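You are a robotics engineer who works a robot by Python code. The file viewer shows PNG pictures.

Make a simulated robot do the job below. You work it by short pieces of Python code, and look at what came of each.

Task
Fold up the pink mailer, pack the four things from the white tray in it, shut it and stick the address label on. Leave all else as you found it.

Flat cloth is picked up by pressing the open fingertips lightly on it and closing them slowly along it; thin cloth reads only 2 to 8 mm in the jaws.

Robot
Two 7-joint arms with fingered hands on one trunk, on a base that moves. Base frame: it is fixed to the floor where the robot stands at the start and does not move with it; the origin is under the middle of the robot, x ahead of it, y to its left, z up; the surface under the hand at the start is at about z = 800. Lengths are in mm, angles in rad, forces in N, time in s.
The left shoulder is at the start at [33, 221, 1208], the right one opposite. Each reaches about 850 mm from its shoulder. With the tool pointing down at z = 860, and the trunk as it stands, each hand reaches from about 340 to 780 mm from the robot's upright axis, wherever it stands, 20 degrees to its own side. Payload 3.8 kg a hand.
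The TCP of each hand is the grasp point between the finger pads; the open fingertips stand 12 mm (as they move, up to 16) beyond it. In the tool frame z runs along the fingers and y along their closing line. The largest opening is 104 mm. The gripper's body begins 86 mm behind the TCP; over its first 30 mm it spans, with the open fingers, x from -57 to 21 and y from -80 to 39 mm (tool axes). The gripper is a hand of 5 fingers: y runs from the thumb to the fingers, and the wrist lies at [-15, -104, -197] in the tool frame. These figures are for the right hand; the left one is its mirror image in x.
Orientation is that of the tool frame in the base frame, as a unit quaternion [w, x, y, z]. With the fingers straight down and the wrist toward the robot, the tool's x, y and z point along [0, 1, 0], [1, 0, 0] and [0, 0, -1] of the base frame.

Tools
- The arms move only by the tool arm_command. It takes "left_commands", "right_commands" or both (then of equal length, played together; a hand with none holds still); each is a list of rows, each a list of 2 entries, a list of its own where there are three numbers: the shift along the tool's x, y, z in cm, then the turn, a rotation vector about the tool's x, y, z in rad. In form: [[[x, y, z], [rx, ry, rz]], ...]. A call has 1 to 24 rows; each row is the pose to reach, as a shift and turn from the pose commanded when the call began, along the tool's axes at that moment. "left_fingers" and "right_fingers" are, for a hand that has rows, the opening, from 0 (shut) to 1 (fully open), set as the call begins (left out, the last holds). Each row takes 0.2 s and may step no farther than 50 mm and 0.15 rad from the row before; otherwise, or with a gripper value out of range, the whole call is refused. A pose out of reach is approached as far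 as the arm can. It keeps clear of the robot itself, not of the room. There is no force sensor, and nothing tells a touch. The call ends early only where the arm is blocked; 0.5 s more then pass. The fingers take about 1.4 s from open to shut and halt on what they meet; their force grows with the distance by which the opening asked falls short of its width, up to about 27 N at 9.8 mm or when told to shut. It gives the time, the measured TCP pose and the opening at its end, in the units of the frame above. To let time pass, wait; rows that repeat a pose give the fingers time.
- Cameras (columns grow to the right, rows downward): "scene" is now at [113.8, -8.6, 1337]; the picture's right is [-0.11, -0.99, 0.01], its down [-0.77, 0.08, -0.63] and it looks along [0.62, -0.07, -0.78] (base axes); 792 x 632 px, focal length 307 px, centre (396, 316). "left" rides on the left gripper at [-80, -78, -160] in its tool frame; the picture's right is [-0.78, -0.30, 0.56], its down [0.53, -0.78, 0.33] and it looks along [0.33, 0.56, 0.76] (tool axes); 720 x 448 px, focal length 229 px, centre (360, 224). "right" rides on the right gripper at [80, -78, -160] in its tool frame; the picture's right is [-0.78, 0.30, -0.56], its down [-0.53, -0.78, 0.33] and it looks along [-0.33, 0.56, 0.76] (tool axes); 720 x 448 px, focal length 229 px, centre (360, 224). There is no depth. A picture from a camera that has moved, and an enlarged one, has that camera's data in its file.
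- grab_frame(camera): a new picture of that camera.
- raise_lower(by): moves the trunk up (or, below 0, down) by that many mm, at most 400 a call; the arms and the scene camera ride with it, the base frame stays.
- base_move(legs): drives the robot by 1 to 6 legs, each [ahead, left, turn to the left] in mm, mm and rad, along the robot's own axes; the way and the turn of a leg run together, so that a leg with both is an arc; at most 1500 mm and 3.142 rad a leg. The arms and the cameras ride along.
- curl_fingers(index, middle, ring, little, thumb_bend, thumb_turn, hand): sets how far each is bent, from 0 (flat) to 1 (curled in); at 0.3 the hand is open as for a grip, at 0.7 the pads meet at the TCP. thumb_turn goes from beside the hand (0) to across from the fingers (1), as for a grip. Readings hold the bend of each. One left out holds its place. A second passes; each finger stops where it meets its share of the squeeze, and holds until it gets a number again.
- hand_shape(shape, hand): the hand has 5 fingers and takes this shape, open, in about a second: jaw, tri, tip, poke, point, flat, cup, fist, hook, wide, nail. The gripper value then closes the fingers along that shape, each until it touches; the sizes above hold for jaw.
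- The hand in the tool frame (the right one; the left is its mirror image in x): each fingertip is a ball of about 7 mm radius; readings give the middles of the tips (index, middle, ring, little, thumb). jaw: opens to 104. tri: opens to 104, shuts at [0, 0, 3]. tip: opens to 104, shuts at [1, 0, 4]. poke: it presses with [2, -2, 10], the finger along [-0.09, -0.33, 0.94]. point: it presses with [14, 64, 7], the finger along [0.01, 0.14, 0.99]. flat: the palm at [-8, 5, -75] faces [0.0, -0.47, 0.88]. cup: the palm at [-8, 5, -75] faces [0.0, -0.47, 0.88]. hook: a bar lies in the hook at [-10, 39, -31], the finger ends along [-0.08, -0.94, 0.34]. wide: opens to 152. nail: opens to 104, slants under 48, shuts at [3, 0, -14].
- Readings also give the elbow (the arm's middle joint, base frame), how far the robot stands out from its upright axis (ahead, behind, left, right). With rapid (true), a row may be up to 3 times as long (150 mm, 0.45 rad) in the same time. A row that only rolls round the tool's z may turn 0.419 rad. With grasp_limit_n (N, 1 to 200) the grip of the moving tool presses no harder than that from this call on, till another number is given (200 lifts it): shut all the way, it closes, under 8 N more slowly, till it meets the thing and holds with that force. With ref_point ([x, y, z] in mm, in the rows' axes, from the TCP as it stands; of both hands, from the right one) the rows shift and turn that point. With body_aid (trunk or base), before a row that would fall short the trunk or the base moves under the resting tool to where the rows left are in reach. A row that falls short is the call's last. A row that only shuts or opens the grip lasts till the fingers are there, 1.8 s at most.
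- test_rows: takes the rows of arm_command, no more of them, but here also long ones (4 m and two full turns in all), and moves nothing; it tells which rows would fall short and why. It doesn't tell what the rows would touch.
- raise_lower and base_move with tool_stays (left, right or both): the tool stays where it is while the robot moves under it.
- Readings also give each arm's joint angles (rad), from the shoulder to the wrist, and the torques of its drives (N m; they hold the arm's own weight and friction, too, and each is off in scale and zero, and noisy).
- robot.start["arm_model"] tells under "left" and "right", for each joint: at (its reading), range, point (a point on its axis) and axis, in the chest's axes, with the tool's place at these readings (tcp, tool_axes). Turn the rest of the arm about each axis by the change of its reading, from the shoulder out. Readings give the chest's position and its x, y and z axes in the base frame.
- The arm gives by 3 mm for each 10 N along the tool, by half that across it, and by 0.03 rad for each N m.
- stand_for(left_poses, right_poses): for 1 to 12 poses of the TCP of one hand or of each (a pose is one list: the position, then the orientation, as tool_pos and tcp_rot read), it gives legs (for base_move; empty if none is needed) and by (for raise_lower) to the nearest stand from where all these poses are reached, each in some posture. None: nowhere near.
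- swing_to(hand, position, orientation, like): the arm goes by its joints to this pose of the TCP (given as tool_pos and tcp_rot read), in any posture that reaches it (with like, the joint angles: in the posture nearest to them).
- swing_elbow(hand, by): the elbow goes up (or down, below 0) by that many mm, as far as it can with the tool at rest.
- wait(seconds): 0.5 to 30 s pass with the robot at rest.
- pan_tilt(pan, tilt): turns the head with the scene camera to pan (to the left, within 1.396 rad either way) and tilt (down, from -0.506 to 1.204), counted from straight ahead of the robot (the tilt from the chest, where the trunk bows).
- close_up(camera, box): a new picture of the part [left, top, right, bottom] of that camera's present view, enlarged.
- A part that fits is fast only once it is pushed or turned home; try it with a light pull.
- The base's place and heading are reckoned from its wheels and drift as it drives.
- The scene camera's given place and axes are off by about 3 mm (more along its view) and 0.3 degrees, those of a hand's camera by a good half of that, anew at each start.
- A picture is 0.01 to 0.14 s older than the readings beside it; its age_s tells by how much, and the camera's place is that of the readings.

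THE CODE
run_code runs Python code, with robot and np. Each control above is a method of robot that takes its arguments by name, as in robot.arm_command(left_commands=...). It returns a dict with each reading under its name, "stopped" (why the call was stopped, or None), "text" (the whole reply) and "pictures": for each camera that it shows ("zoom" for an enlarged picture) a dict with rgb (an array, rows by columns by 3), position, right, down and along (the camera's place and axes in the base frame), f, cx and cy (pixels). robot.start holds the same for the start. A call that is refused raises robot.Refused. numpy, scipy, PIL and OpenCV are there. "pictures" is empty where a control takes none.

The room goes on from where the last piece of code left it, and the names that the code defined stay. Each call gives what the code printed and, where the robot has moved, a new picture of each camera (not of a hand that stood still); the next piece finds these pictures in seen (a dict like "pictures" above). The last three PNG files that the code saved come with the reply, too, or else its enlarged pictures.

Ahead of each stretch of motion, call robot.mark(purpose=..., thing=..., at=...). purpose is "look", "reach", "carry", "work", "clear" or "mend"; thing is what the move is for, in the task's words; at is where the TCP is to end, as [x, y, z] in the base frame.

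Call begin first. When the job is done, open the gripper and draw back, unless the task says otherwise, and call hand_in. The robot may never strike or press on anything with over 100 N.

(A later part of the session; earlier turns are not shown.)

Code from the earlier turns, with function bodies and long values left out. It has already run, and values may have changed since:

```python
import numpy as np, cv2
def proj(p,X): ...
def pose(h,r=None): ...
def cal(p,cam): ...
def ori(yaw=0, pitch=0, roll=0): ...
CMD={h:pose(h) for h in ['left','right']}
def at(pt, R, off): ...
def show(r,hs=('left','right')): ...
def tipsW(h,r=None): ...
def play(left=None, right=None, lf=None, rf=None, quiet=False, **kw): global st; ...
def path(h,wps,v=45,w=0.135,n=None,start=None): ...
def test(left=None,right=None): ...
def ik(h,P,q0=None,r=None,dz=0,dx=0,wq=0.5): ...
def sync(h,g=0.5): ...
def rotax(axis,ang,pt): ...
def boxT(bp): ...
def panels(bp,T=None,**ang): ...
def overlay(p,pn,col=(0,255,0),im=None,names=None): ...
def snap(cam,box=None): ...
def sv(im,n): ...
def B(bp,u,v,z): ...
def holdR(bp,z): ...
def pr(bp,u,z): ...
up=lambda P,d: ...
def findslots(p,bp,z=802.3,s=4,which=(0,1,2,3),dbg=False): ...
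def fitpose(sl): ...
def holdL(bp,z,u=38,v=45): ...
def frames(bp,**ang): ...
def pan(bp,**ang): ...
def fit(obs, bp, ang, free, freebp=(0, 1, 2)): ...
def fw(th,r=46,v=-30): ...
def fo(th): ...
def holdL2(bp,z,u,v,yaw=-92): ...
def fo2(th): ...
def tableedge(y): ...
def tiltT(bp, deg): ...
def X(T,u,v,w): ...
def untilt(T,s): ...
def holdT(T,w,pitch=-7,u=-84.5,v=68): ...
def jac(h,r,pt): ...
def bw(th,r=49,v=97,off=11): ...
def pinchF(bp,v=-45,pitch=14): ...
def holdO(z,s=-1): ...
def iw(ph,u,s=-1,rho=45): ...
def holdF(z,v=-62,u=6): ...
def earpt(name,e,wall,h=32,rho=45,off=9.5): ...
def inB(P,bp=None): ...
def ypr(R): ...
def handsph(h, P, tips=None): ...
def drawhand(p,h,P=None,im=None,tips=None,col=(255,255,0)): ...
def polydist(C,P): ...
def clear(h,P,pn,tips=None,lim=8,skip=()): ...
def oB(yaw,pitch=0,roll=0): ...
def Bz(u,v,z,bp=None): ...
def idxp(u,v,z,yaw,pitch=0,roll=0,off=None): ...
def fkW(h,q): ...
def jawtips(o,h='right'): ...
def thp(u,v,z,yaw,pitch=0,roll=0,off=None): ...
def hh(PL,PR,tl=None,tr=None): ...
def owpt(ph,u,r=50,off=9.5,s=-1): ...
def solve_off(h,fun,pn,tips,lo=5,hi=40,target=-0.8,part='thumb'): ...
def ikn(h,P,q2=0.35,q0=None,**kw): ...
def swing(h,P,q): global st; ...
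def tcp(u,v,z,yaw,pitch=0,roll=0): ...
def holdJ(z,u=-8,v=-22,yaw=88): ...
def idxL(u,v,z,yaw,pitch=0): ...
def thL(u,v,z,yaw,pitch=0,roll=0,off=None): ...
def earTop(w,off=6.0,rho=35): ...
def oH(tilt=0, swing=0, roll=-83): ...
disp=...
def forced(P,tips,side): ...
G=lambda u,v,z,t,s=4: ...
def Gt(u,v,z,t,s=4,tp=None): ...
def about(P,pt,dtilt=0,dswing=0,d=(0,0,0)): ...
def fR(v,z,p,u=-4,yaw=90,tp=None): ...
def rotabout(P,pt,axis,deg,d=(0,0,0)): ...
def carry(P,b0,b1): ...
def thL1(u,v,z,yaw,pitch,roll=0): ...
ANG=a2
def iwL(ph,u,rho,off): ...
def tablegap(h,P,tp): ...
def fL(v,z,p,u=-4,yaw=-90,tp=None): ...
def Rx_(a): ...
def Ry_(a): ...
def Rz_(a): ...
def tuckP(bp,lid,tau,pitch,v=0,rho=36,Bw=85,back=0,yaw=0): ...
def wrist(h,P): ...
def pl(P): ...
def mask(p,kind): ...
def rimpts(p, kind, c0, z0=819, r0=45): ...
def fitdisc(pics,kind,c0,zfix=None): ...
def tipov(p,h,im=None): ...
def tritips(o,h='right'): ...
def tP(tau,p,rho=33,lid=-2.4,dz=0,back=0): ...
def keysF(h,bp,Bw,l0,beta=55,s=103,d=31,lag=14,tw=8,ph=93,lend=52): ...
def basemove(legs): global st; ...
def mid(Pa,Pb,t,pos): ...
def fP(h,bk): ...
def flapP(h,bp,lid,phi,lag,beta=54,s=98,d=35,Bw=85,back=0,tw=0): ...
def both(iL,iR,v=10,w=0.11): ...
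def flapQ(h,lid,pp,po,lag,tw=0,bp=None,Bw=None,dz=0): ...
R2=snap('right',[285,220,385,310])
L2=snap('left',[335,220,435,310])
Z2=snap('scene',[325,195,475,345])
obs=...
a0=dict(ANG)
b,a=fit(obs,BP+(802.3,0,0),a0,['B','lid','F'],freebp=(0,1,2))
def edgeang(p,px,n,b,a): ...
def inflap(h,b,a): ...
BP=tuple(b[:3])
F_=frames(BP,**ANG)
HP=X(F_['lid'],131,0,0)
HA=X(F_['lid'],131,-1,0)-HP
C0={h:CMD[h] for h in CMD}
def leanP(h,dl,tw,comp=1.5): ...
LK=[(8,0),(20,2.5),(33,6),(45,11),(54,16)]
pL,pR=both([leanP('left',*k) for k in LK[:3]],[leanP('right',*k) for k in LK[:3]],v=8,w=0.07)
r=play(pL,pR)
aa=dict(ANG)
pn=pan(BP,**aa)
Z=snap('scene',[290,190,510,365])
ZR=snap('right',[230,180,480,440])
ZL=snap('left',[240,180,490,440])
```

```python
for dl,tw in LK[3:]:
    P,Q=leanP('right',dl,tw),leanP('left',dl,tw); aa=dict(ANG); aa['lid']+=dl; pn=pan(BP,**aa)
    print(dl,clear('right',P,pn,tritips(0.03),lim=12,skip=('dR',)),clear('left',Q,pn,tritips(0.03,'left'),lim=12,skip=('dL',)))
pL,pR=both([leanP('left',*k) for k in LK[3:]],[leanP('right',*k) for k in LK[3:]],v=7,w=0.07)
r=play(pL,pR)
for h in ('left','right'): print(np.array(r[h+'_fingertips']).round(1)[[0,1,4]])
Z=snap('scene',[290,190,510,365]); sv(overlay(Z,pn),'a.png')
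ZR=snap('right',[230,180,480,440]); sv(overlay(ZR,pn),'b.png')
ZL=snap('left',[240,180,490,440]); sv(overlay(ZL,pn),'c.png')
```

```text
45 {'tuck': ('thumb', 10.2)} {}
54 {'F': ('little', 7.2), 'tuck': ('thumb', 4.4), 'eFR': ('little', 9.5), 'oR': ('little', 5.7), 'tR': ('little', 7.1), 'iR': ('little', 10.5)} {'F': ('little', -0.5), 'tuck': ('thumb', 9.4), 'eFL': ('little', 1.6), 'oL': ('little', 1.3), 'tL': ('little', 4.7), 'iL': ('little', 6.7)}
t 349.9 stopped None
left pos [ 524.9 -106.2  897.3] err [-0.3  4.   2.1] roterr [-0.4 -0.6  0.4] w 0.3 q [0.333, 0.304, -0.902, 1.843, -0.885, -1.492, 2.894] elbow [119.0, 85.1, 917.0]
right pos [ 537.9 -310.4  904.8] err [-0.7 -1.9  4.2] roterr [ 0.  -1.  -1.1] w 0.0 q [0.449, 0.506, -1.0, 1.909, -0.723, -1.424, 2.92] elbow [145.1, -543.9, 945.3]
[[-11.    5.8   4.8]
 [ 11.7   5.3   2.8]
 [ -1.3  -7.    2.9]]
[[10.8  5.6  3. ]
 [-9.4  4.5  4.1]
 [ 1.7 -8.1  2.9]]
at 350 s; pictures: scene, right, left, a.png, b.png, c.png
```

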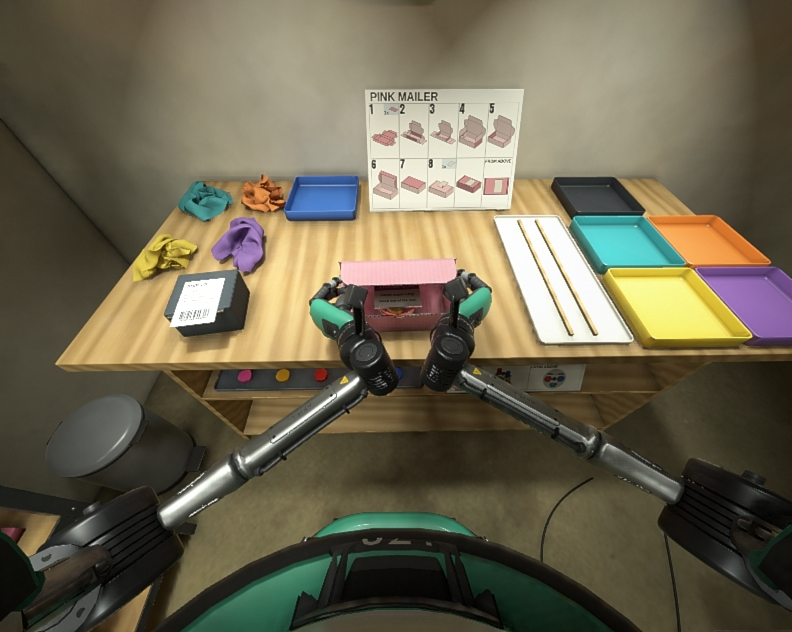

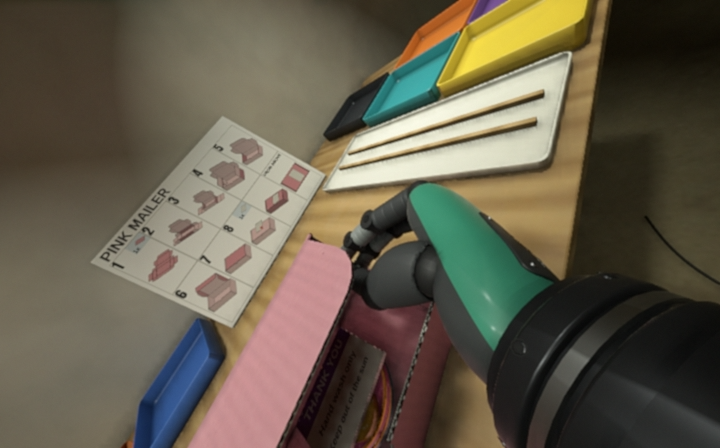

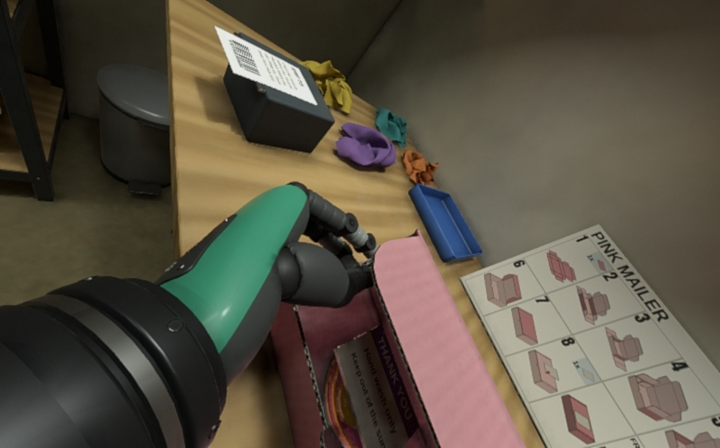

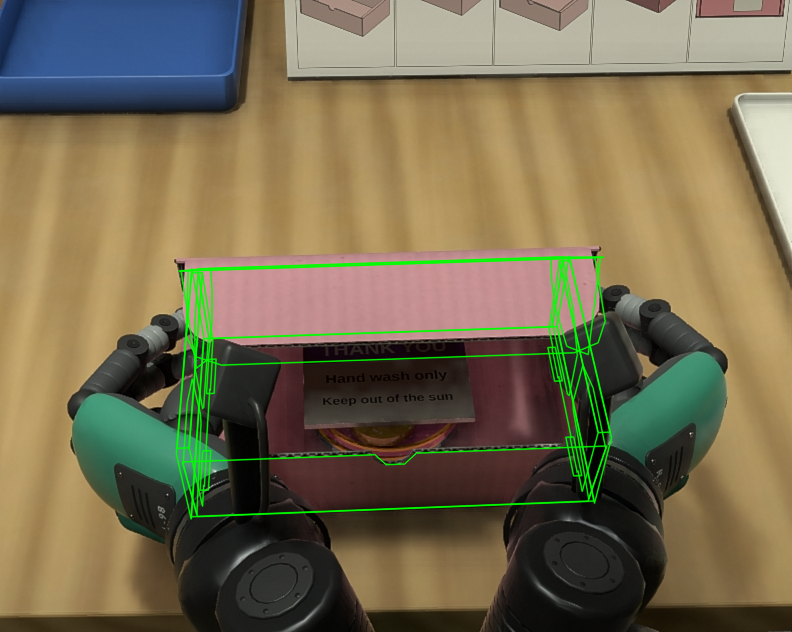

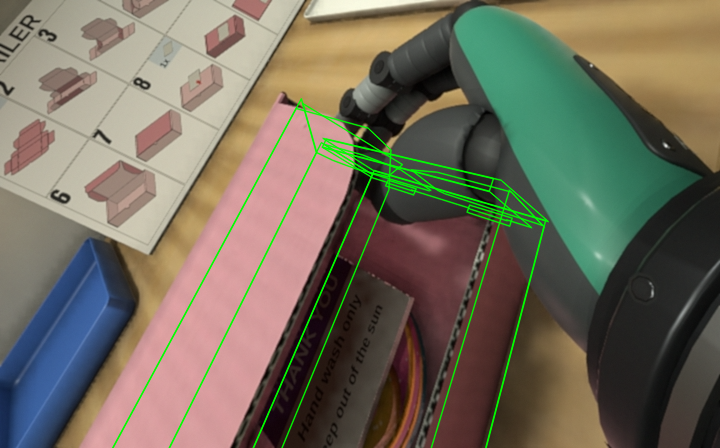

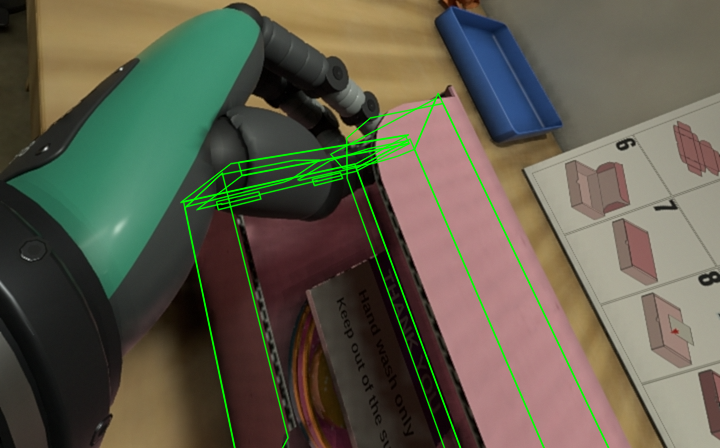

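```python
obs=[(Z,176,261,'lid',268,104.5),(Z,600,248,'lid',268,-104.5),(Z,397,463,'F',-121,0),(Z,378,452,'F',-131,12),(Z,417,451,'F',-131,-12),(Z,300,515,'floor',-72,55,-1),
(ZR,283,96,'lid',268,-104.5),(ZL,450,90,'lid',268,104.5)]
a0=dict(ANG); a0['lid']+=54
b,a=fit(obs[:5]+obs[6:],BP+(802.3,0,0),a0,['lid'],freebp=(0,1,2))
pn=pan(b,**a); sv(overlay(Z,pn),'a.png'); sv(np.vstack([overlay(ZR,pn),overlay(ZL,pn)]),'b.png')
print('theta',180-a['B']-a['lid'])
for h in ('left','right'): print(h,inflap(h,b,a))
bp=tuple(b[:3])
for yaw,pitch,v,o in ((-95,3,40,0.5),(-85,5,60,0.5),(-70,8,70,0.9),(-55,8,70,0.9),(-45,5,75,1.0)):
    tp=tritips(o,'left'); R=ori(bp[2]+yaw,pitch)
    P=at(Bz(81.5,v,38,bp),R,tp[0]); q,e,pts=ikn('left',P)
    print(yaw,pitch,inB(P[0]+(P[1]@tp[[0,1,4]].T).T,bp).round(0).tolist(),q.round(2),round(e,1),clear('left',P,pn,tp,lim=12),tablegap('left',P,tp))
```

```text
bp [ 558.3 -205.9    3.6  802.3    0.     0. ] {'lid': 46.8} res [0.5 2.4 1.1 2.6 0.7 1.4 1.2]
theta 43.59049234145102
left [[95.1 30.2 -4. ]
 [86.4 51.3 -3.4]
 [95.3 40.9  8.1]]
right [[101.7 -25.3  -4.8]
 [ 91.6 -42.9  -4. ]
 [100.5 -35.3   8.2]]
-95 3 [[82.0, 40.0, 38.0], [99.0, 38.0, 38.0], [96.0, 106.0, 35.0]] [ 1.37  0.04 -1.07  0.19  1.75 -1.3  -1.62] 23.8 {'B': ('index', -0.3), 'lid': ('index', -0.3)} ('thumbT', 30.5)
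-85 5 [[81.0, 60.0, 38.0], [99.0, 61.0, 38.0], [85.0, 127.0, 33.0]] [ 1.39  0.09 -1.44  0.2   2.18 -1.21 -1.56] 2.1 {'B': ('index', 1.3), 'lid': ('index', 1.3), 'eBL': ('thumb', 10.6), 'oL': ('thumb', 6.9), 'tL': ('thumb', 9.5)} ('thumbT', 28.2)
-70 8 [[81.0, 70.0, 38.0], [98.0, 76.0, 37.0], [53.0, 174.0, 24.0]] [ 0.94  0.35 -0.59  0.95  1.31 -1.17 -1.05] 0.0 {'B': ('index', 0.1), 'lid': ('index', 0.1)} ('thumbT', 18.9)
-55 8 [[81.0, 70.0, 38.0], [96.0, 80.0, 37.0], [27.0, 163.0, 24.0]] [ 0.74  0.35 -0.45  1.27  1.01 -1.11 -0.67] 0.0 {'B': ('index', -0.4), 'lid': ('index', -0.4), 'oL': ('ring', 11.9)} ('thumbT', 18.9)
-45 5 [[82.0, 75.0, 38.0], [94.0, 87.0, 37.0], [4.0, 165.0, 29.0]] [ 0.67  0.35 -0.43  1.41  0.8  -1.13 -0.4 ] 0.0 {'B': ('index', -2.5), 'lid': ('index', -2.5)} ('thumbT', 23.6)
at 350 s; pictures: a.png, b.png
```

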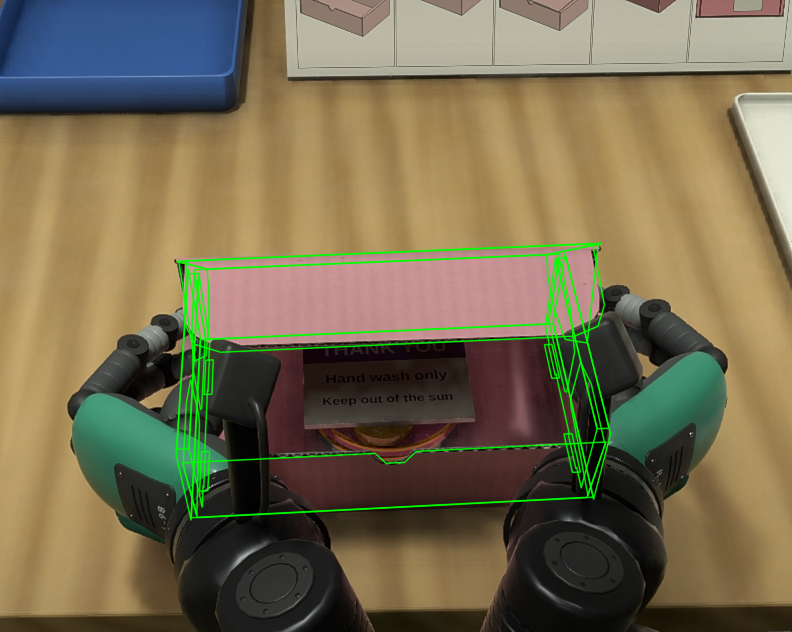

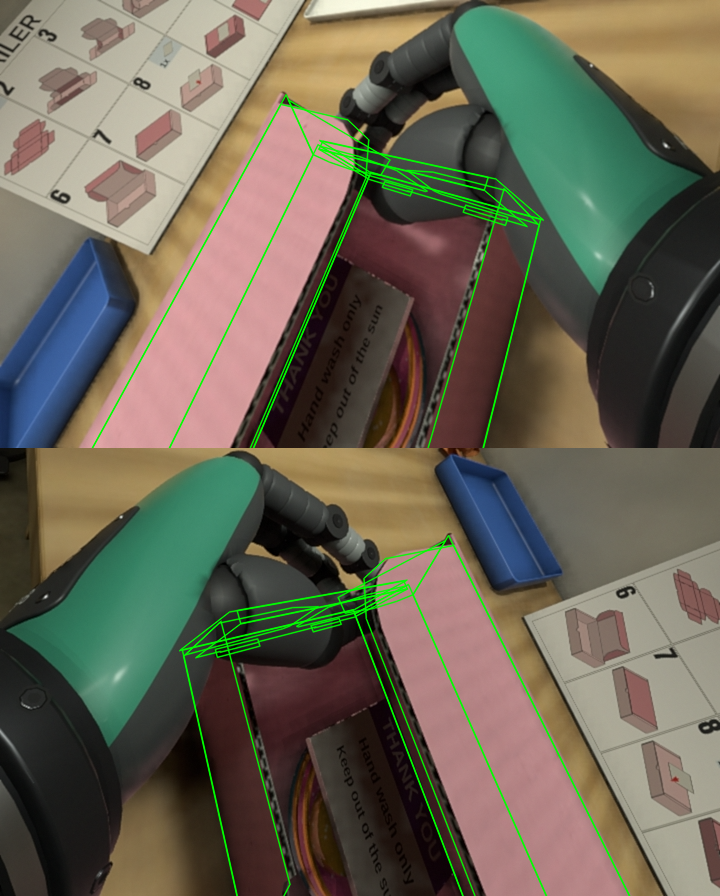

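```python
BP=tuple(b[:3]); ANG.update(a); ANG['tuck']=53; pnB=pan(BP,**ANG)
def lidpan(th,tau,bp=None): 
    aa=dict(ANG); aa.update(lid=180-ANG['B']-th,tuck=tau,dL=87,dR=87); return pan(bp or BP,**aa),frames(bp or BP,**aa)
def topP(th,s,v,pitch,yaw,o,off=7.6):
    # middle of index and middle tips on the lid's outer face
    F=lidpan(th,53)[1]; tp=tritips(o); return at(X(F['lid'],131+s,v,-off),oB(yaw,pitch),(tp[0]+tp[1])/2)
def thP(th,tau,rho,v,pitch,yaw,o,off=7.8):
    F=lidpan(th,tau)[1]; return at(X(F['tuck'],268+rho,v,-off),oB(yaw,pitch),tritips(o)[4])
def inlid(P,th,tau,o):
    F=lidpan(th,tau)[1]; W=P[0]+(P[1]@tritips(o)[[0,1,4]].T).T; out=[]
    for n,w,u0 in (('lid',W[0],131),('lid',W[1],131),('tuck',W[2],268)):
        T=np.linalg.inv(F[n]); out.append((T[:3,:3]@w+T[:3,3]-[u0,0,0]).round(0).tolist())
    return out
PLc=pose('left')
for yaw in (0,15,25):
  for pitch in (-5,-12):
    P=topP(43.6,116,-20,pitch,yaw,0.42); q,e,pts=ikn('right',P)
    print(yaw,pitch,inlid(P,43.6,53,0.42),q.round(2),round(e,1),hh(PLc,P,tritips(0,'left'),tritips(0.42)),clear('right',P,pnB,tritips(0.42),lim=6))
```

```text
0 -5 [[116.0, -11.0, -8.0], [116.0, -29.0, -7.0], [38.0, -20.0, -4.0]] [ 1.01  0.35 -0.9   1.76  0.52 -1.68  0.86] 0.0 ('cam', 'cam', 76.1) {'lid': ('middleT', -0.9), 'tuck': ('thumbT', -5.1)}
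0 -12 [[116.0, -11.0, -8.0], [116.0, -29.0, -7.0], [35.0, -20.0, -10.0]] [ 1.13  0.35 -0.96  1.64  0.7  -1.7   0.88] 0.0 ('cam', 'cam', 99.3) {'lid': ('middleT', -1.0), 'tuck': ('thumbT', 1.7)}
15 -5 [[118.0, -12.0, -6.0], [114.0, -28.0, -9.0], [36.0, -35.0, -3.0]] [ 0.93  0.35 -0.77  1.76  0.58 -1.6   0.53] 0.0 ('cam', 'cam', 69.0) {'lid': ('indexT', -2.2), 'tuck': ('thumbT', -5.4)}
15 -12 [[118.0, -12.0, -6.0], [114.0, -28.0, -9.0], [34.0, -35.0, -10.0]] [ 1.06  0.35 -0.86  1.64  0.73 -1.65  0.56] 0.0 ('cam', 'cam', 88.7) {'lid': ('indexT', -2.2), 'tuck': ('thumbT', 1.3)}
25 -5 [[119.0, -12.0, -5.0], [113.0, -28.0, -10.0], [32.0, -45.0, -3.0]] [ 0.9   0.35 -0.7   1.74  0.66 -1.57  0.31] 0.0 ('cam', 'cam', 72.3) {'lid': ('indexT', -3.2), 'tuck': ('thumbT', -6.0)}
25 -12 [[119.0, -12.0, -5.0], [113.0, -28.0, -10.0], [30.0, -44.0, -9.0]] [ 1.04  0.35 -0.81  1.62  0.78 -1.62  0.35] 0.0 ('cam', 'cam', 87.4) {'lid': ('indexT', -3.2), 'tuck': ('thumbT', 0.8)}
at 350 s; pictures: none, as the robot has not moved
```

```python
Pt=topP(43.6,116,10,-11,0,0.42,off=8.5)
R0=CMD['right']; back=lambda P,d:(P[0]-d*P[1][:,2],P[1])
W1=(back(R0,30)[0]+[0,-3,0],R0[1]); W1b=mid(R0,Pt,0.1,back(R0,62)[0]+[0,-14,6])
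wps=[mid(R0,Pt,0.4,(462,-372,985)),mid(R0,Pt,0.78,(490,-290,1012)),(Pt[0]+[-2,-22,38],Pt[1]),up(Pt,14)]
pA=[W1,W1b]; pR=path('right',wps,v=42,w=0.135,start=W1b)+[up(Pt,4),Pt]
q=None
for i,P in enumerate(pA+pR):
    tp=tritips(0.25 if i<2 else 0.42); q,e,pts=ik('right',P,q0=q)
    print(P[0].round(0),hh(PLc,P,tritips(0,'left'),tp),clear('right',P,pnB,tp,lim=12),q.round(2),round(e,1))
test(right=pA+pR)
```

```text
[ 511. -321.  909.] ('wrist', 'wrist', 38.7) {'dR': ('thumbT', 7.8)} [ 0.4   0.59 -1.    2.03 -0.71 -1.45  2.9 ] 0.0
[ 482. -342.  924.] ('wrist', 'wrist', 91.9) {} [ 0.37  0.8  -0.98  2.24 -0.56 -1.42  2.76] 0.0
[ 478. -349.  938.] ('wrist', 'wrist', 117.8) {} [ 0.41  0.9  -0.94  2.32 -0.42 -1.38  2.64] 0.0
[ 473. -355.  952.] ('wrist', 'wrist', 143.2) {} [ 0.45  1.   -0.91  2.39 -0.26 -1.35  2.52] 0.0
[ 468. -362.  965.] ('wrist', 'thumb', 165.5) {} [ 0.5   1.09 -0.87  2.44 -0.08 -1.31  2.4 ] 0.0
[ 464. -369.  979.] ('wrist', 'thumb', 171.9) {} [ 0.56  1.18 -0.82  2.47  0.11 -1.27  2.27] 0.0
[ 465. -363.  988.] ('wrist', 'thumbT', 169.8) {} [ 0.64  1.17 -0.81  2.46  0.27 -1.27  2.09] 0.0
[ 470. -348.  993.] ('wrist', 'thumbT', 163.0) {} [ 0.74  1.1  -0.83  2.41  0.4  -1.32  1.92] 0.0
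[ 475. -334.  998.] ('cam', 'thumb', 155.8) {} [ 0.84  1.02 -0.85  2.36  0.51 -1.39  1.75] 0.0
[ 480. -319. 1002.] ('cam', 'thumb', 145.5) {} [ 0.93  0.93 -0.88  2.29  0.61 -1.45  1.61] 0.0
[ 485. -304. 1007.] ('cam', 'thumb', 135.9) {} [ 1.02  0.84 -0.91  2.2   0.69 -1.52  1.47] 0.0
[ 490. -289. 1012.] ('cam', 'thumb', 127.1) {} [ 1.11  0.75 -0.94  2.11  0.76 -1.58  1.35] 0.0
[ 500. -268. 1007.] ('cam', 'thumb', 117.3) {} [ 1.18  0.64 -0.99  1.99  0.79 -1.62  1.23] 0.0
[ 510. -246. 1002.] ('cam', 'thumb', 110.5) {} [ 1.24  0.53 -1.04  1.85  0.82 -1.65  1.12] 0.0
[ 520. -225.  997.] ('cam', 'thumb', 107.4) {} [ 1.3   0.42 -1.08  1.69  0.85 -1.68  1.  ] 0.0
[ 523. -198.  972.] ('thumb', 'thumbT', 83.5) {'lid': ('middleT', 10.1)} [ 1.29  0.34 -1.13  1.61  0.82 -1.64  1.  ] 0.0
[ 523. -198.  962.] ('thumb', 'thumbT', 78.3) {'lid': ('middleT', 2.8), 'tuck': ('thumbT', 5.2)} [ 1.28  0.34 -1.14  1.61  0.8  -1.62  1.  ] 0.0
[ 523. -198.  958.] ('thumb', 'thumbT', 76.3) {'lid': ('middleT', -0.1), 'tuck': ('thumbT', 1.3)} [ 1.27  0.34 -1.15  1.61  0.8  -1.61  1.  ] 0.0
every row is in reach
right fingertips at the last pose, as now bent (base frame): [[528.0, -187.0, 954.0], [529.0, -206.0, 953.0], [534.0, -222.0, 1023.0], [534.0, -234.0, 1028.0], [516.0, -197.0, 956.0]]
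at 350 s; pictures: scene
```

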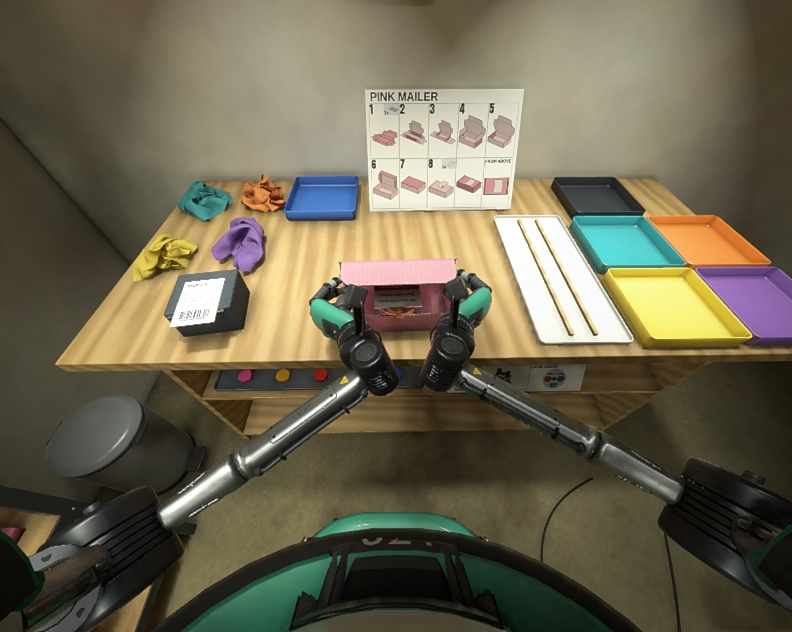

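```python
vv=Bz(0,1,0)-Bz(0,0,0)
L1=(CMD['left'][0]+7*vv+[0,0,1],CMD['left'][1]); R1=(R0[0]-5*vv+[0,0,2],R0[1])
robot.mark(purpose='reach',thing='pink mailer: top of the lid',at=[float(x) for x in Pt[0]])
r=play([L1,L1,L1],[R1,R1,R1],rf=0.25)
W1=(back(R0,30)[0]-6*vv+[0,0,2],R0[1])
r=play(right=[W1,W1b]+pR[:3])
Z=snap('scene',[290,190,510,365]); sv(Z['rgb'],'a.png')
ZR=snap('right',[130,150,480,440]); sv(ZR['rgb'],'b.png')
ZL=snap('left',[240,180,640,448]); sv(ZL['rgb'],'c.png')
```

```text
t 351.0 stopped None
left pos [ 525.7 -100.7  898.3] err [1.  2.5 2.1] roterr [-0.2 -0.9 -0.1] w 0.3 q [0.325, 0.325, -0.897, 1.857, -0.883, -1.48, 2.894] elbow [117.4, 92.5, 920.8]
right pos [ 539.  -312.4  904. ] err [0.1 1.1 1.4] roterr [ 0.  -0.  -0.5] w 24.8 q [0.414, 0.497, -0.953, 1.918, -0.723, -1.393, 2.88] elbow [133.4, -537.1, 946.8]
Traceback (most recent call last):
  File "code240", line 6, in <module>
    r=play(right=[W1,W1b]+pR[:3])
  File "code14", line 44, in play
    r=robot.arm_command(**a,**kw); st=r
Refused: row 2 steps farther than a row can; nothing moved
at 351 s; pictures: scene, right, left
```

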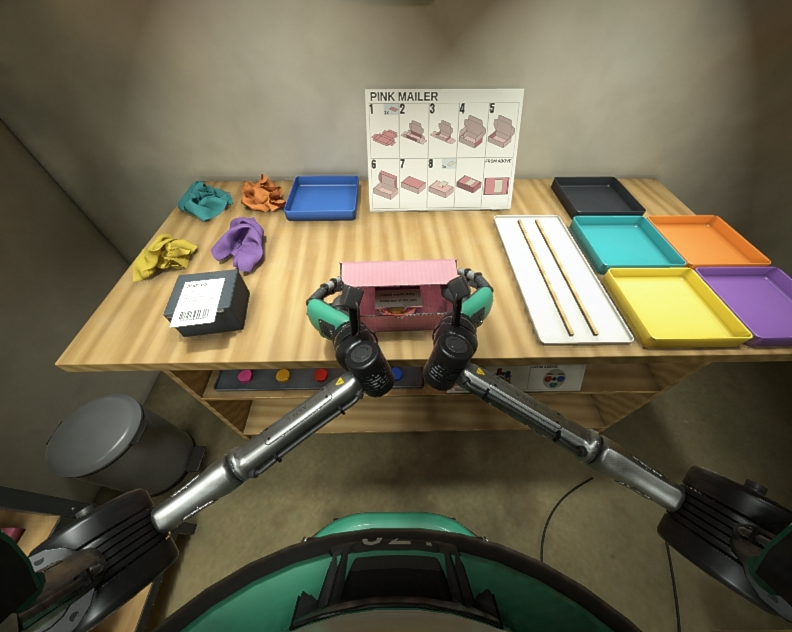

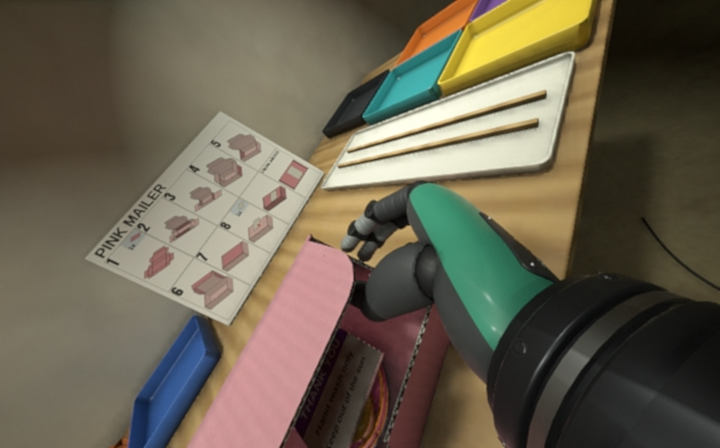

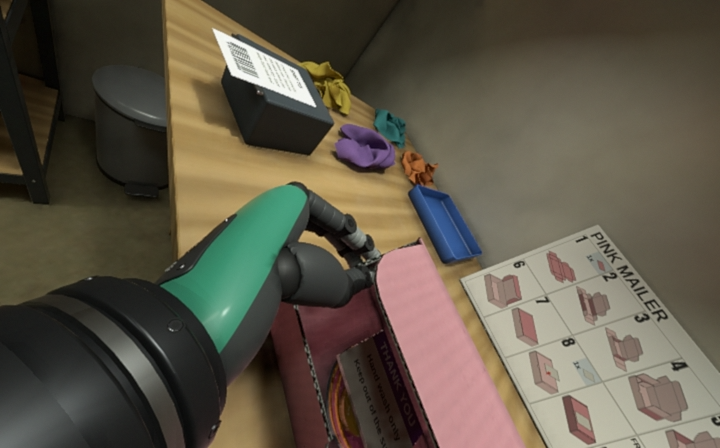

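```python
W2=mid(R0,Pt,0.28,(470,-362,958))
r=play(right=path('right',[W1,W1b,W2],v=32,w=0.13))
Z=snap('scene',[290,190,510,365]); sv(Z['rgb'],'a.png')
ZR=snap('right',[130,150,480,440]); sv(ZR['rgb'],'b.png')
ZL=snap('left',[240,180,640,448]); sv(ZL['rgb'],'c.png')
```

```text
t 352.9 stopped None
right pos [ 470.3 -361.8  958.2] err [0.3 0.2 0.2] roterr [ 0.1  0.  -0.1] w 26.7 q [0.271, 0.951, -0.679, 2.426, -0.194, -1.299, 2.311] elbow [88.8, -647.9, 1011.3]
at 353 s; pictures: scene, right, a.png, b.png, c.png
```

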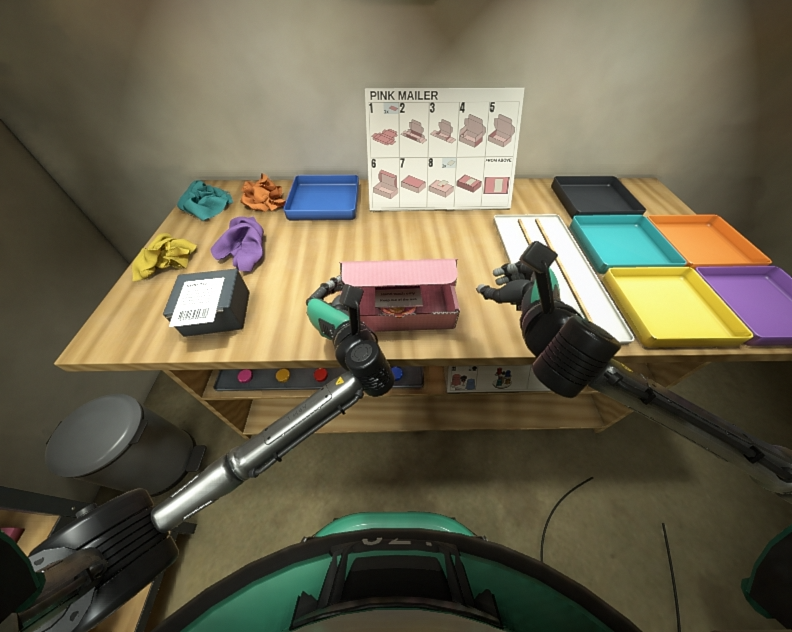

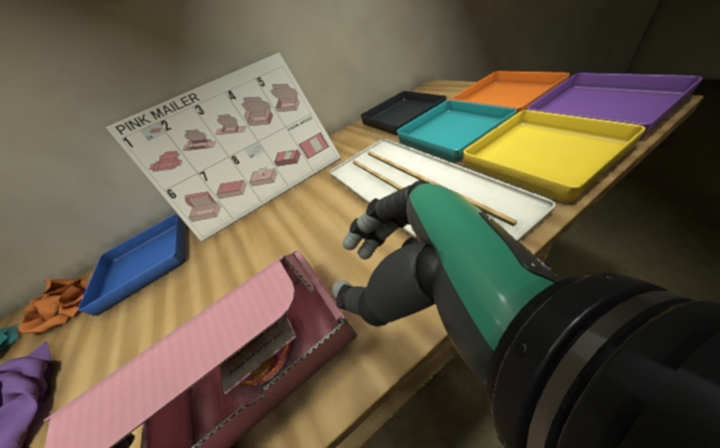

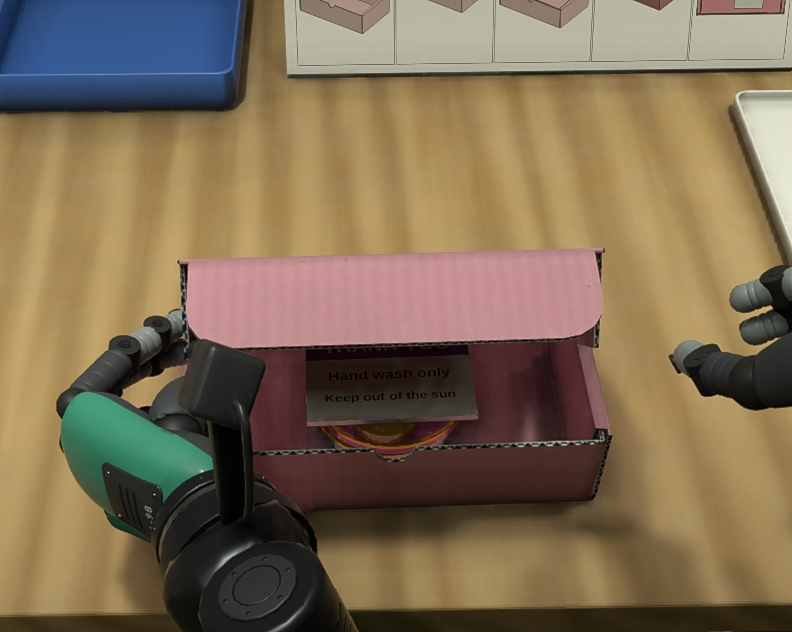

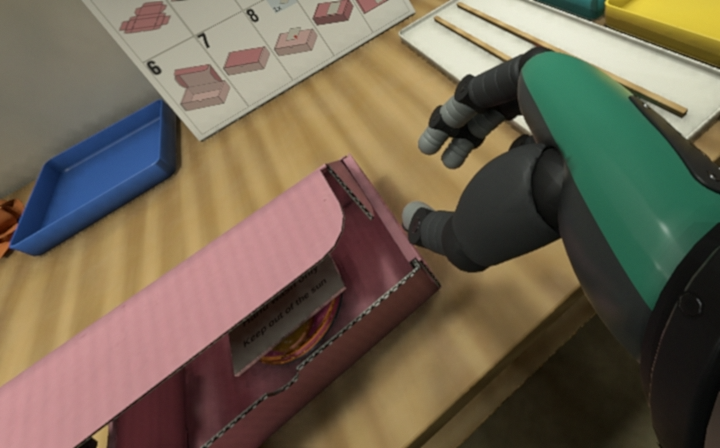

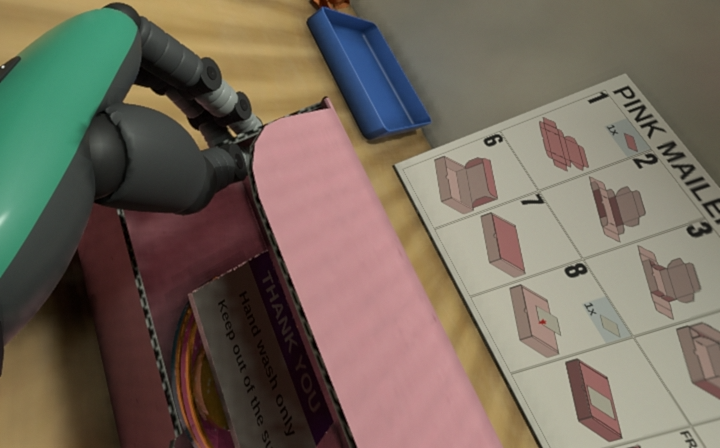

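```python
obs=[(Z,179,263,'lid',268,104.5),(Z,604,250,'lid',268,-104.5),(Z,606,438,'F',-131,-112.5),(Z,591,498,'floor',-72,-114,-1),(Z,396,460,'F',-121,0),(Z,595,346,'dR',245,-154.5),(Z,564,341,'tuck',321,-83),
(ZR,327,165,'lid',268,-104.5),(ZR,372,217,'dR',245,-154.5),(ZR,417,265,'F',-131,-112.5),(ZR,439,286,'floor',-72,-116,-1),(ZR,347,157,'B',131,-113),(ZR,296,378,'F',-121,0),(ZL,327,100,'lid',268,104.5)]
b,a=fit(obs,BP+(802.3,0,0),ANG,['B','lid','F','dR','tuck'],freebp=(0,1,2))
BP=tuple(b[:3]); ANG.update(a); TH=180-ANG['B']-ANG['lid']; TAU=ANG['tuck']; print(TH); pnB=pan(BP,**ANG)
sv(overlay(ZR,pnB),'b.png')
Pt=topP(TH,116,12,-11,0,0.42,off=8.0)
print(inlid(Pt,TH,TAU,0.42))
wps=[mid(CMD['right'],Pt,0.25,(470,-355,990)),mid(CMD['right'],Pt,0.72,(490,-290,1010)),(Pt[0]+[-2,-22,38],Pt[1]),up(Pt,14)]
pR=path('right',wps,v=42,w=0.135)+[up(Pt,5),Pt]
PLc=pose('left')
print([(hh(PLc,P,tritips(0,'left'),tritips(0.42))[2],clear('right',P,pnB,tritips(0.42),lim=10)) for P in pR])
```

```text
bp [ 559.9 -206.4    3.   802.3    0.     0. ] {'B': 89.5, 'lid': 48.2, 'F': 84.9, 'dR': 88.6, 'tuck': 56.4} res [0.8 1.7 0.4 0.6 2.  0.5 4.3 0.9 1.7 2.4 3.6 0.3 2.7 0.3]
42.29675550758919
[[116.0, 21.0, -8.0], [116.0, 3.0, -8.0], [34.0, 12.0, -13.0]]
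[(170.6, {}), (172.6, {}), (170.1, {}), (163.5, {}), (153.9, {}), (144.8, {}), (136.4, {}), (125.3, {}), (115.6, {}), (110.3, {}), (85.1, {'lid': ('middleT', 9.8)}), (80.7, {'lid': ('middleT', 3.1), 'tuck': ('thumbT', 9.1)}), (78.3, {'lid': ('middleT', -0.6), 'tuck': ('thumbT', 4.2)})]
at 353 s; pictures: b.png
```

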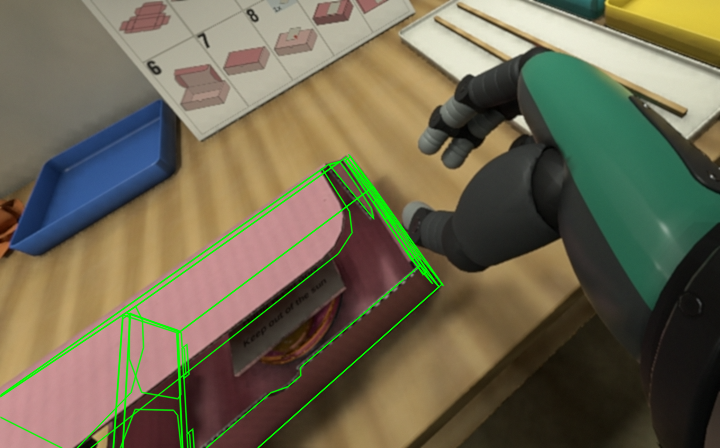

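```python
Pt=topP(TH,116,12,-8,0,0.42,off=8.0)
wps=[mid(CMD['right'],Pt,0.25,(470,-355,990)),mid(CMD['right'],Pt,0.72,(490,-290,1010)),(Pt[0]+[-2,-22,38],Pt[1]),up(Pt,14)]
pR=path('right',wps,v=42,w=0.135)+[up(Pt,5),Pt]
r=play(right=pR,rf=0.42)
print(np.array(r['right_fingertips']).round(1)[[0,1,4]],inlid(pose('right'),TH,TAU,0.42))
Z=snap('scene',[290,190,510,365]); sv(Z['rgb'],'a.png')
ZR=snap('right',[180,150,480,440]); sv(overlay(ZR,pnB,names=['lid','tuck','F']),'b.png')
ZL=snap('left',[340,180,640,448]); sv(ZL['rgb'],'c.png')
```

```text
t 356.0 stopped None
right pos [ 522.7 -195.7  953.6] err [ 0.4  1.  -0.4] roterr [ 0.1 -0.1 -0.3] w 42.5 q [1.166, 0.314, -1.065, 1.656, 0.651, -1.648, 0.993] elbow [290.3, -486.6, 1067.3]
[[  9.3  28.6   3.4]
 [ -9.2  28.5   4.9]
 [ -0.2 -29.7   2.9]] [[116.0, 22.0, -8.0], [115.0, 4.0, -8.0], [35.0, 13.0, -10.0]]
at 356 s; pictures: scene, right, a.png, b.png, c.png
```

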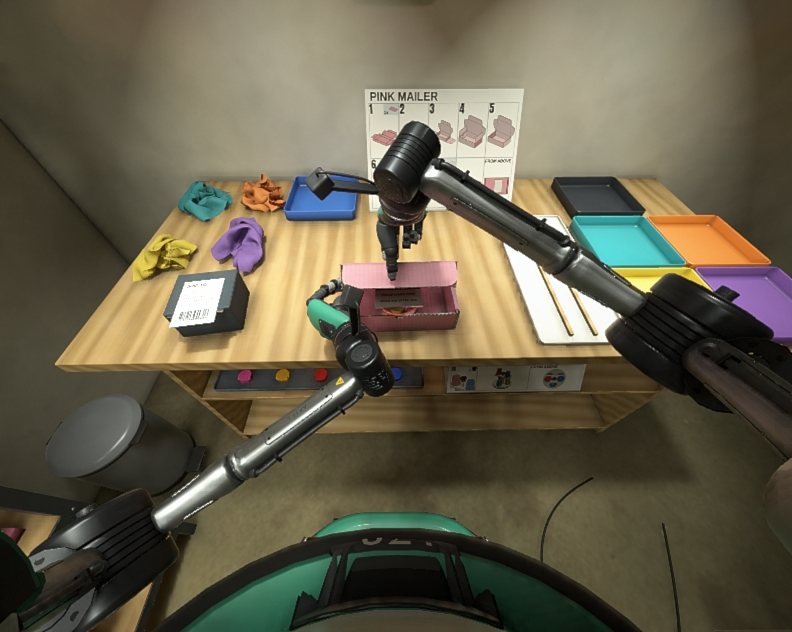

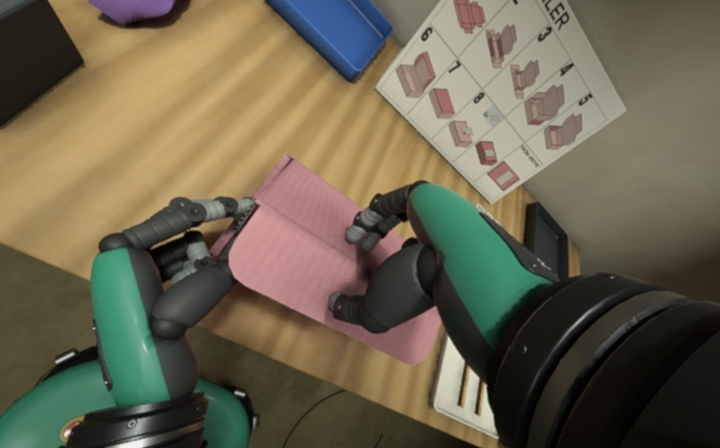

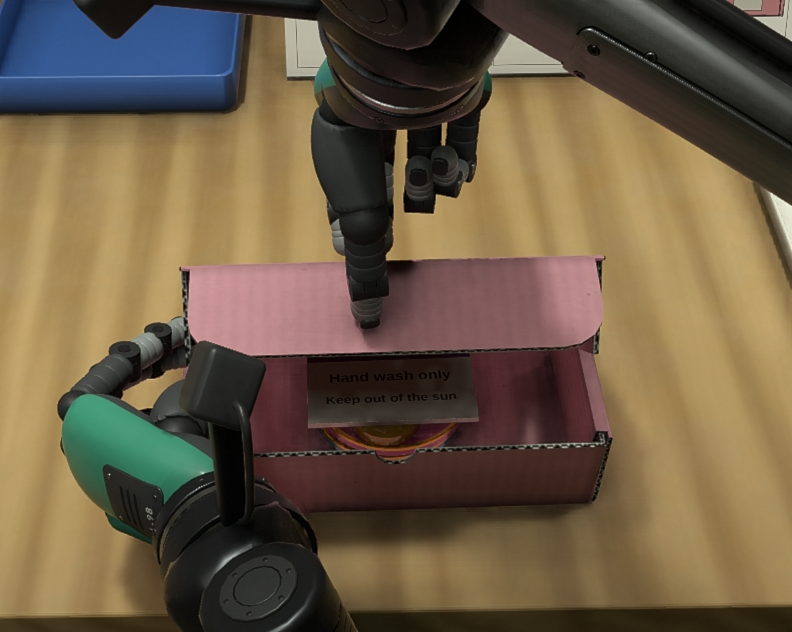

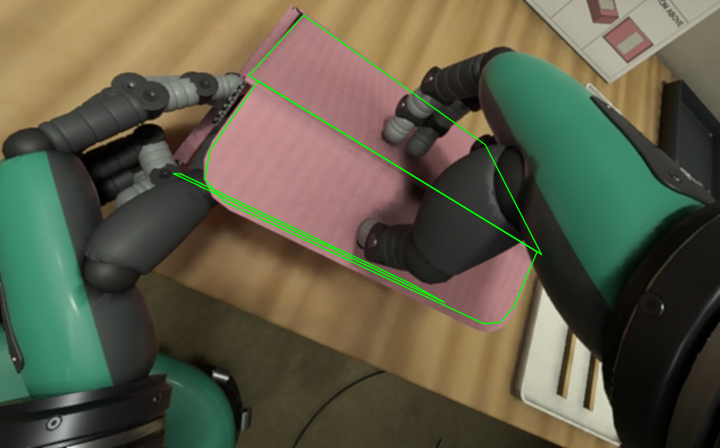

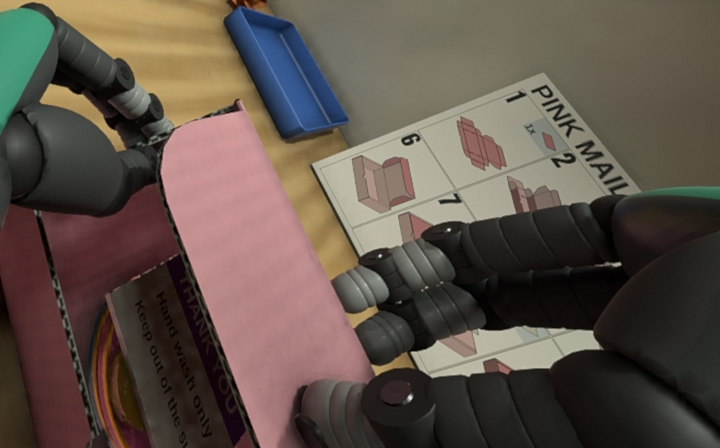

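```python
TH=40.8; ANG['lid']=180-ANG['B']-TH; pnB=pan(BP,**ANG)
TLs=tritips(0.9,'left')
PS=at(Bz(82.5,52,42),oB(-62,4),TLs[0])
print(inB(PS[0]+(PS[1]@TLs.T).T).round(0),clear('left',PS,pnB,TLs,lim=14),ikn('left',PS)[:2])
L0=CMD['left']; PRc=pose('right')
A1=(back(L0,30)[0]+2*vv,L0[1]); A2=mid(L0,PS,0.1,back(L0,62)[0]+[0,14,6]); A3=mid(L0,PS,0.3,(470,-40,935))
pA=path('left',[A1,A2,A3],v=32,w=0.13)
wps=[mid(L0,PS,0.62,(530,-25,950)),mid(L0,PS,0.92,PS[0]+[8,22,80]),(PS[0]+[10,4,34],PS[1]),(PS[0]+[5,0,8],PS[1])]
pL=path('left',wps,v=42,w=0.135,start=A3)+[PS]
q=None
for i,P in enumerate(pA+pL):
    tp=tritips(0.25 if i<len(pA) else min(0.9,0.25+0.14*(i-len(pA)+1)),'left'); q,e,pts=ik('left',P,q0=q)
    print(P[0].round(0),hh(P,PRc,tp,tritips(0.42)),clear('left',P,pnB,tp,lim=12),clear('left',P,disp,tp,lim=25),q.round(2),round(e,1))
test(left=pA+pL)
```

```text
[[ 82.  52.  42.]
 [ 98.  60.  41.]
 [ 82. 125. 101.]
 [ 92. 131. 106.]
 [ 40. 152.  35.]] {'B': ('index', 2.0), 'lid': ('index', 2.1)} (array([ 0.92319208,  0.3491839 , -0.6344107 ,  1.09313641,  1.15057991,
       -1.13634868, -0.76152111]), 2.8186954118353034e-05)
[498. -96. 903.] ('thumb', 'thumbT', 75.0) {'tuck': ('thumb', 11.9), 'dL': ('thumbT', 6.4)} {} [ 0.27  0.36 -0.91  1.96 -0.89 -1.53  2.86] 0.0
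[484. -89. 910.] ('thumb', 'thumbT', 83.5) {} {} [ 0.24  0.46 -0.92  2.06 -0.88 -1.5   2.81] 0.0
[471. -81. 916.] ('thumbT', 'thumbT', 92.0) {} {} [ 0.22  0.58 -0.93  2.15 -0.86 -1.45  2.76] 0.0
[467. -73. 921.] ('thumbT', 'thumbT', 100.3) {} {} [ 0.21  0.68 -0.92  2.21 -0.82 -1.39  2.71] 0.0
[467. -65. 924.] ('thumbT', 'thumbT', 108.2) {} {} [ 0.22  0.79 -0.91  2.25 -0.77 -1.31  2.68] 0.0
[468. -56. 928.] ('thumbT', 'thumbT', 116.4) {} {} [ 0.23  0.89 -0.9   2.28 -0.72 -1.22  2.64] 0.0
[469. -48. 931.] ('thumbT', 'thumbT', 125.0) {} {} [ 0.24  1.   -0.88  2.31 -0.67 -1.13  2.62] 0.0
[470. -40. 935.] ('cam', 'cam', 131.8) {} {} [ 0.26  1.1  -0.87  2.32 -0.63 -1.02  2.59] 0.0
[479. -38. 937.] ('cam', 'cam', 126.5) {} {} [ 0.31  1.17 -0.87  2.3  -0.56 -0.9   2.53] 0.0
[488. -35. 940.] ('cam', 'cam', 121.3) {} {} [ 0.37  1.22 -0.87  2.27 -0.49 -0.77  2.44] 0.0
[497. -33. 942.] ('cam', 'cam', 116.2) {} {} [ 0.44  1.26 -0.89  2.24 -0.4  -0.64  2.33] 0.0
[507. -31. 944.] ('cam', 'cam', 111.4) {} {} [ 0.54  1.28 -0.93  2.19 -0.27 -0.51  2.17] 0.0
[516. -29. 946.] ('cam', 'cam', 106.9) {} {} [ 0.69  1.3  -1.02  2.13 -0.08 -0.4   1.96] 0.0
[525. -26. 949.] ('cam', 'cam', 102.8) {} {} [ 0.91  1.31 -1.19  2.07  0.19 -0.3   1.67] 0.0
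[537. -29. 948.] ('cam', 'cam', 94.9) {} {} [ 1.21  1.28 -1.46  1.99  0.53 -0.23  1.31] 0.0
[553. -37. 944.] ('cam', 'cam', 82.4) {} {} [ 1.56  1.19 -1.81  1.89  0.87 -0.17  0.98] 0.0
[569. -46. 939.] ('cam', 'cam', 71.1) {} {} [ 1.58  1.1  -1.81  1.78  1.47 -0.21  0.33] 0.0
[585. -54. 935.] ('cam', 'cam', 61.7) {} {} [ 1.52  1.01 -1.69  1.66  1.73 -0.34 -0.04] 0.0
[601. -63. 931.] ('cam', 'cam', 55.0) {} {} [ 1.49  0.92 -1.63  1.53  1.84 -0.47 -0.26] 0.0
[616. -71. 927.] ('cam', 'cam', 51.9) {} {} [ 1.49  0.81 -1.59  1.38  1.9  -0.59 -0.42] 0.0
[628. -81. 915.] ('cam', 'cam', 54.7) {} {} [ 1.48  0.7  -1.58  1.24  1.93 -0.69 -0.57] 0.0
[629. -92. 887.] ('cam', 'cam', 66.3) {} {} [ 1.46  0.6  -1.59  1.13  1.94 -0.75 -0.69] 0.0
[624. -99. 852.] ('palm', 'index', 75.3) {'B': ('index', 7.5), 'lid': ('index', 7.6)} {} [ 1.41  0.55 -1.6   1.07  1.93 -0.73 -0.75] 0.0
[619. -99. 844.] ('palm', 'index', 75.1) {'B': ('index', 2.0), 'lid': ('index', 2.1)} {} [ 1.4   0.56 -1.6   1.09  1.92 -0.71 -0.74] 0.0
every row is in reach
left fingertips at the last pose, as now bent (base frame): [[616.0, -105.0, 840.0], [630.0, -99.0, 842.0], [637.0, -78.0, 909.0], [646.0, -70.0, 913.0], [619.0, -91.0, 840.0]]
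at 356 s; pictures: scene
```

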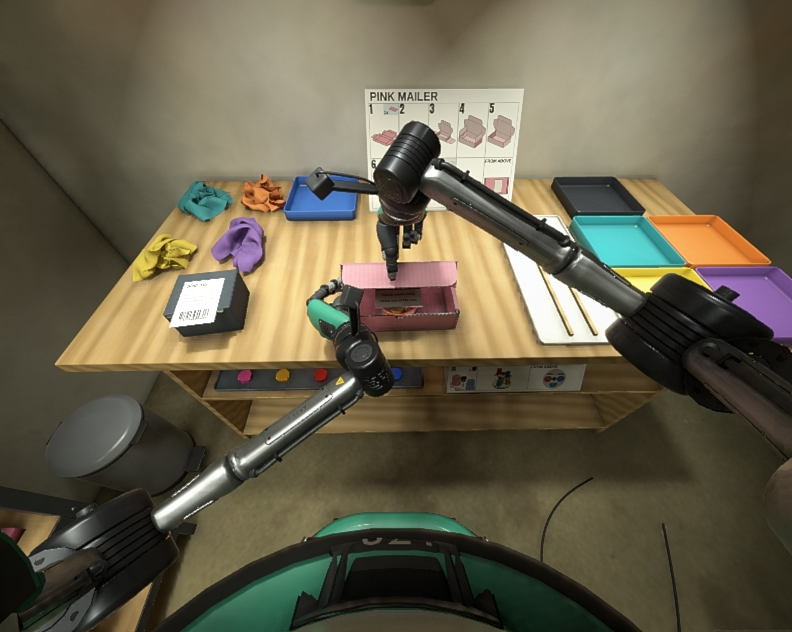

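```python
import inspect
print(BP,ANG,TH)
print(pose('left'),pose('right'))
print(CMD)
print(len(pA),len(pL))
for c in ['scene','left','right']:
    p=robot.grab_frame(camera=c)['pictures'][c]
    from PIL import Image
    Image.fromarray(p['rgb']).save(f'/tmp/now_{c}.png')
```

```text
(np.float64(559.8524431134298), np.float64(-206.44991953979005), np.float64(3.0346572031216863)) {'F': np.float64(84.87589165780565), 'B': np.float64(89.51363273268603), 'lid': np.float64(49.68636726731397), 'eFR': 90, 'eBR': 90, 'oR': 90, 'tR': 90, 'iR': 90, 'eFL': 90, 'eBL': 90, 'tL': 90, 'oL': 90, 'iL': 90, 'tuck': np.float64(56.435495218894374), 'dL': 93, 'dR': np.float64(88.64112863389191)} 40.8
(array([ 525. , -101.2,  897.4]), array([[-0.27164939,  0.15543913,  0.94976065],
       [-0.08581539,  0.97902726, -0.18477376],
       [-0.95856264, -0.13169776, -0.25261309]])) (array([ 522.7, -195.7,  953.6]), array([[-0.04806906,  0.98942795, -0.13682726],
       [ 0.99884223,  0.04787493, -0.00471114],
       [ 0.00188926, -0.13689531, -0.99058372]]))
{'left': (array([ 524.73481268, -103.22545216,  896.18569398]), array([[-0.28248509,  0.15115853,  0.94728732],
       [-0.08389461,  0.97983006, -0.1813691 ],
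       [-0.95559608, -0.13070636, -0.264106  ]])), 'right': (array([ 522.34178859, -196.67202199,  954.04665311]), array([[-0.05294   ,  0.98887941, -0.13897794],
       [ 0.99859769,  0.05242479, -0.00736782],
       [ 0.        , -0.1391731 , -0.99026807]]))}
8 16
at 356 s; pictures: now_scene.png, now_left.png, now_right.png
```

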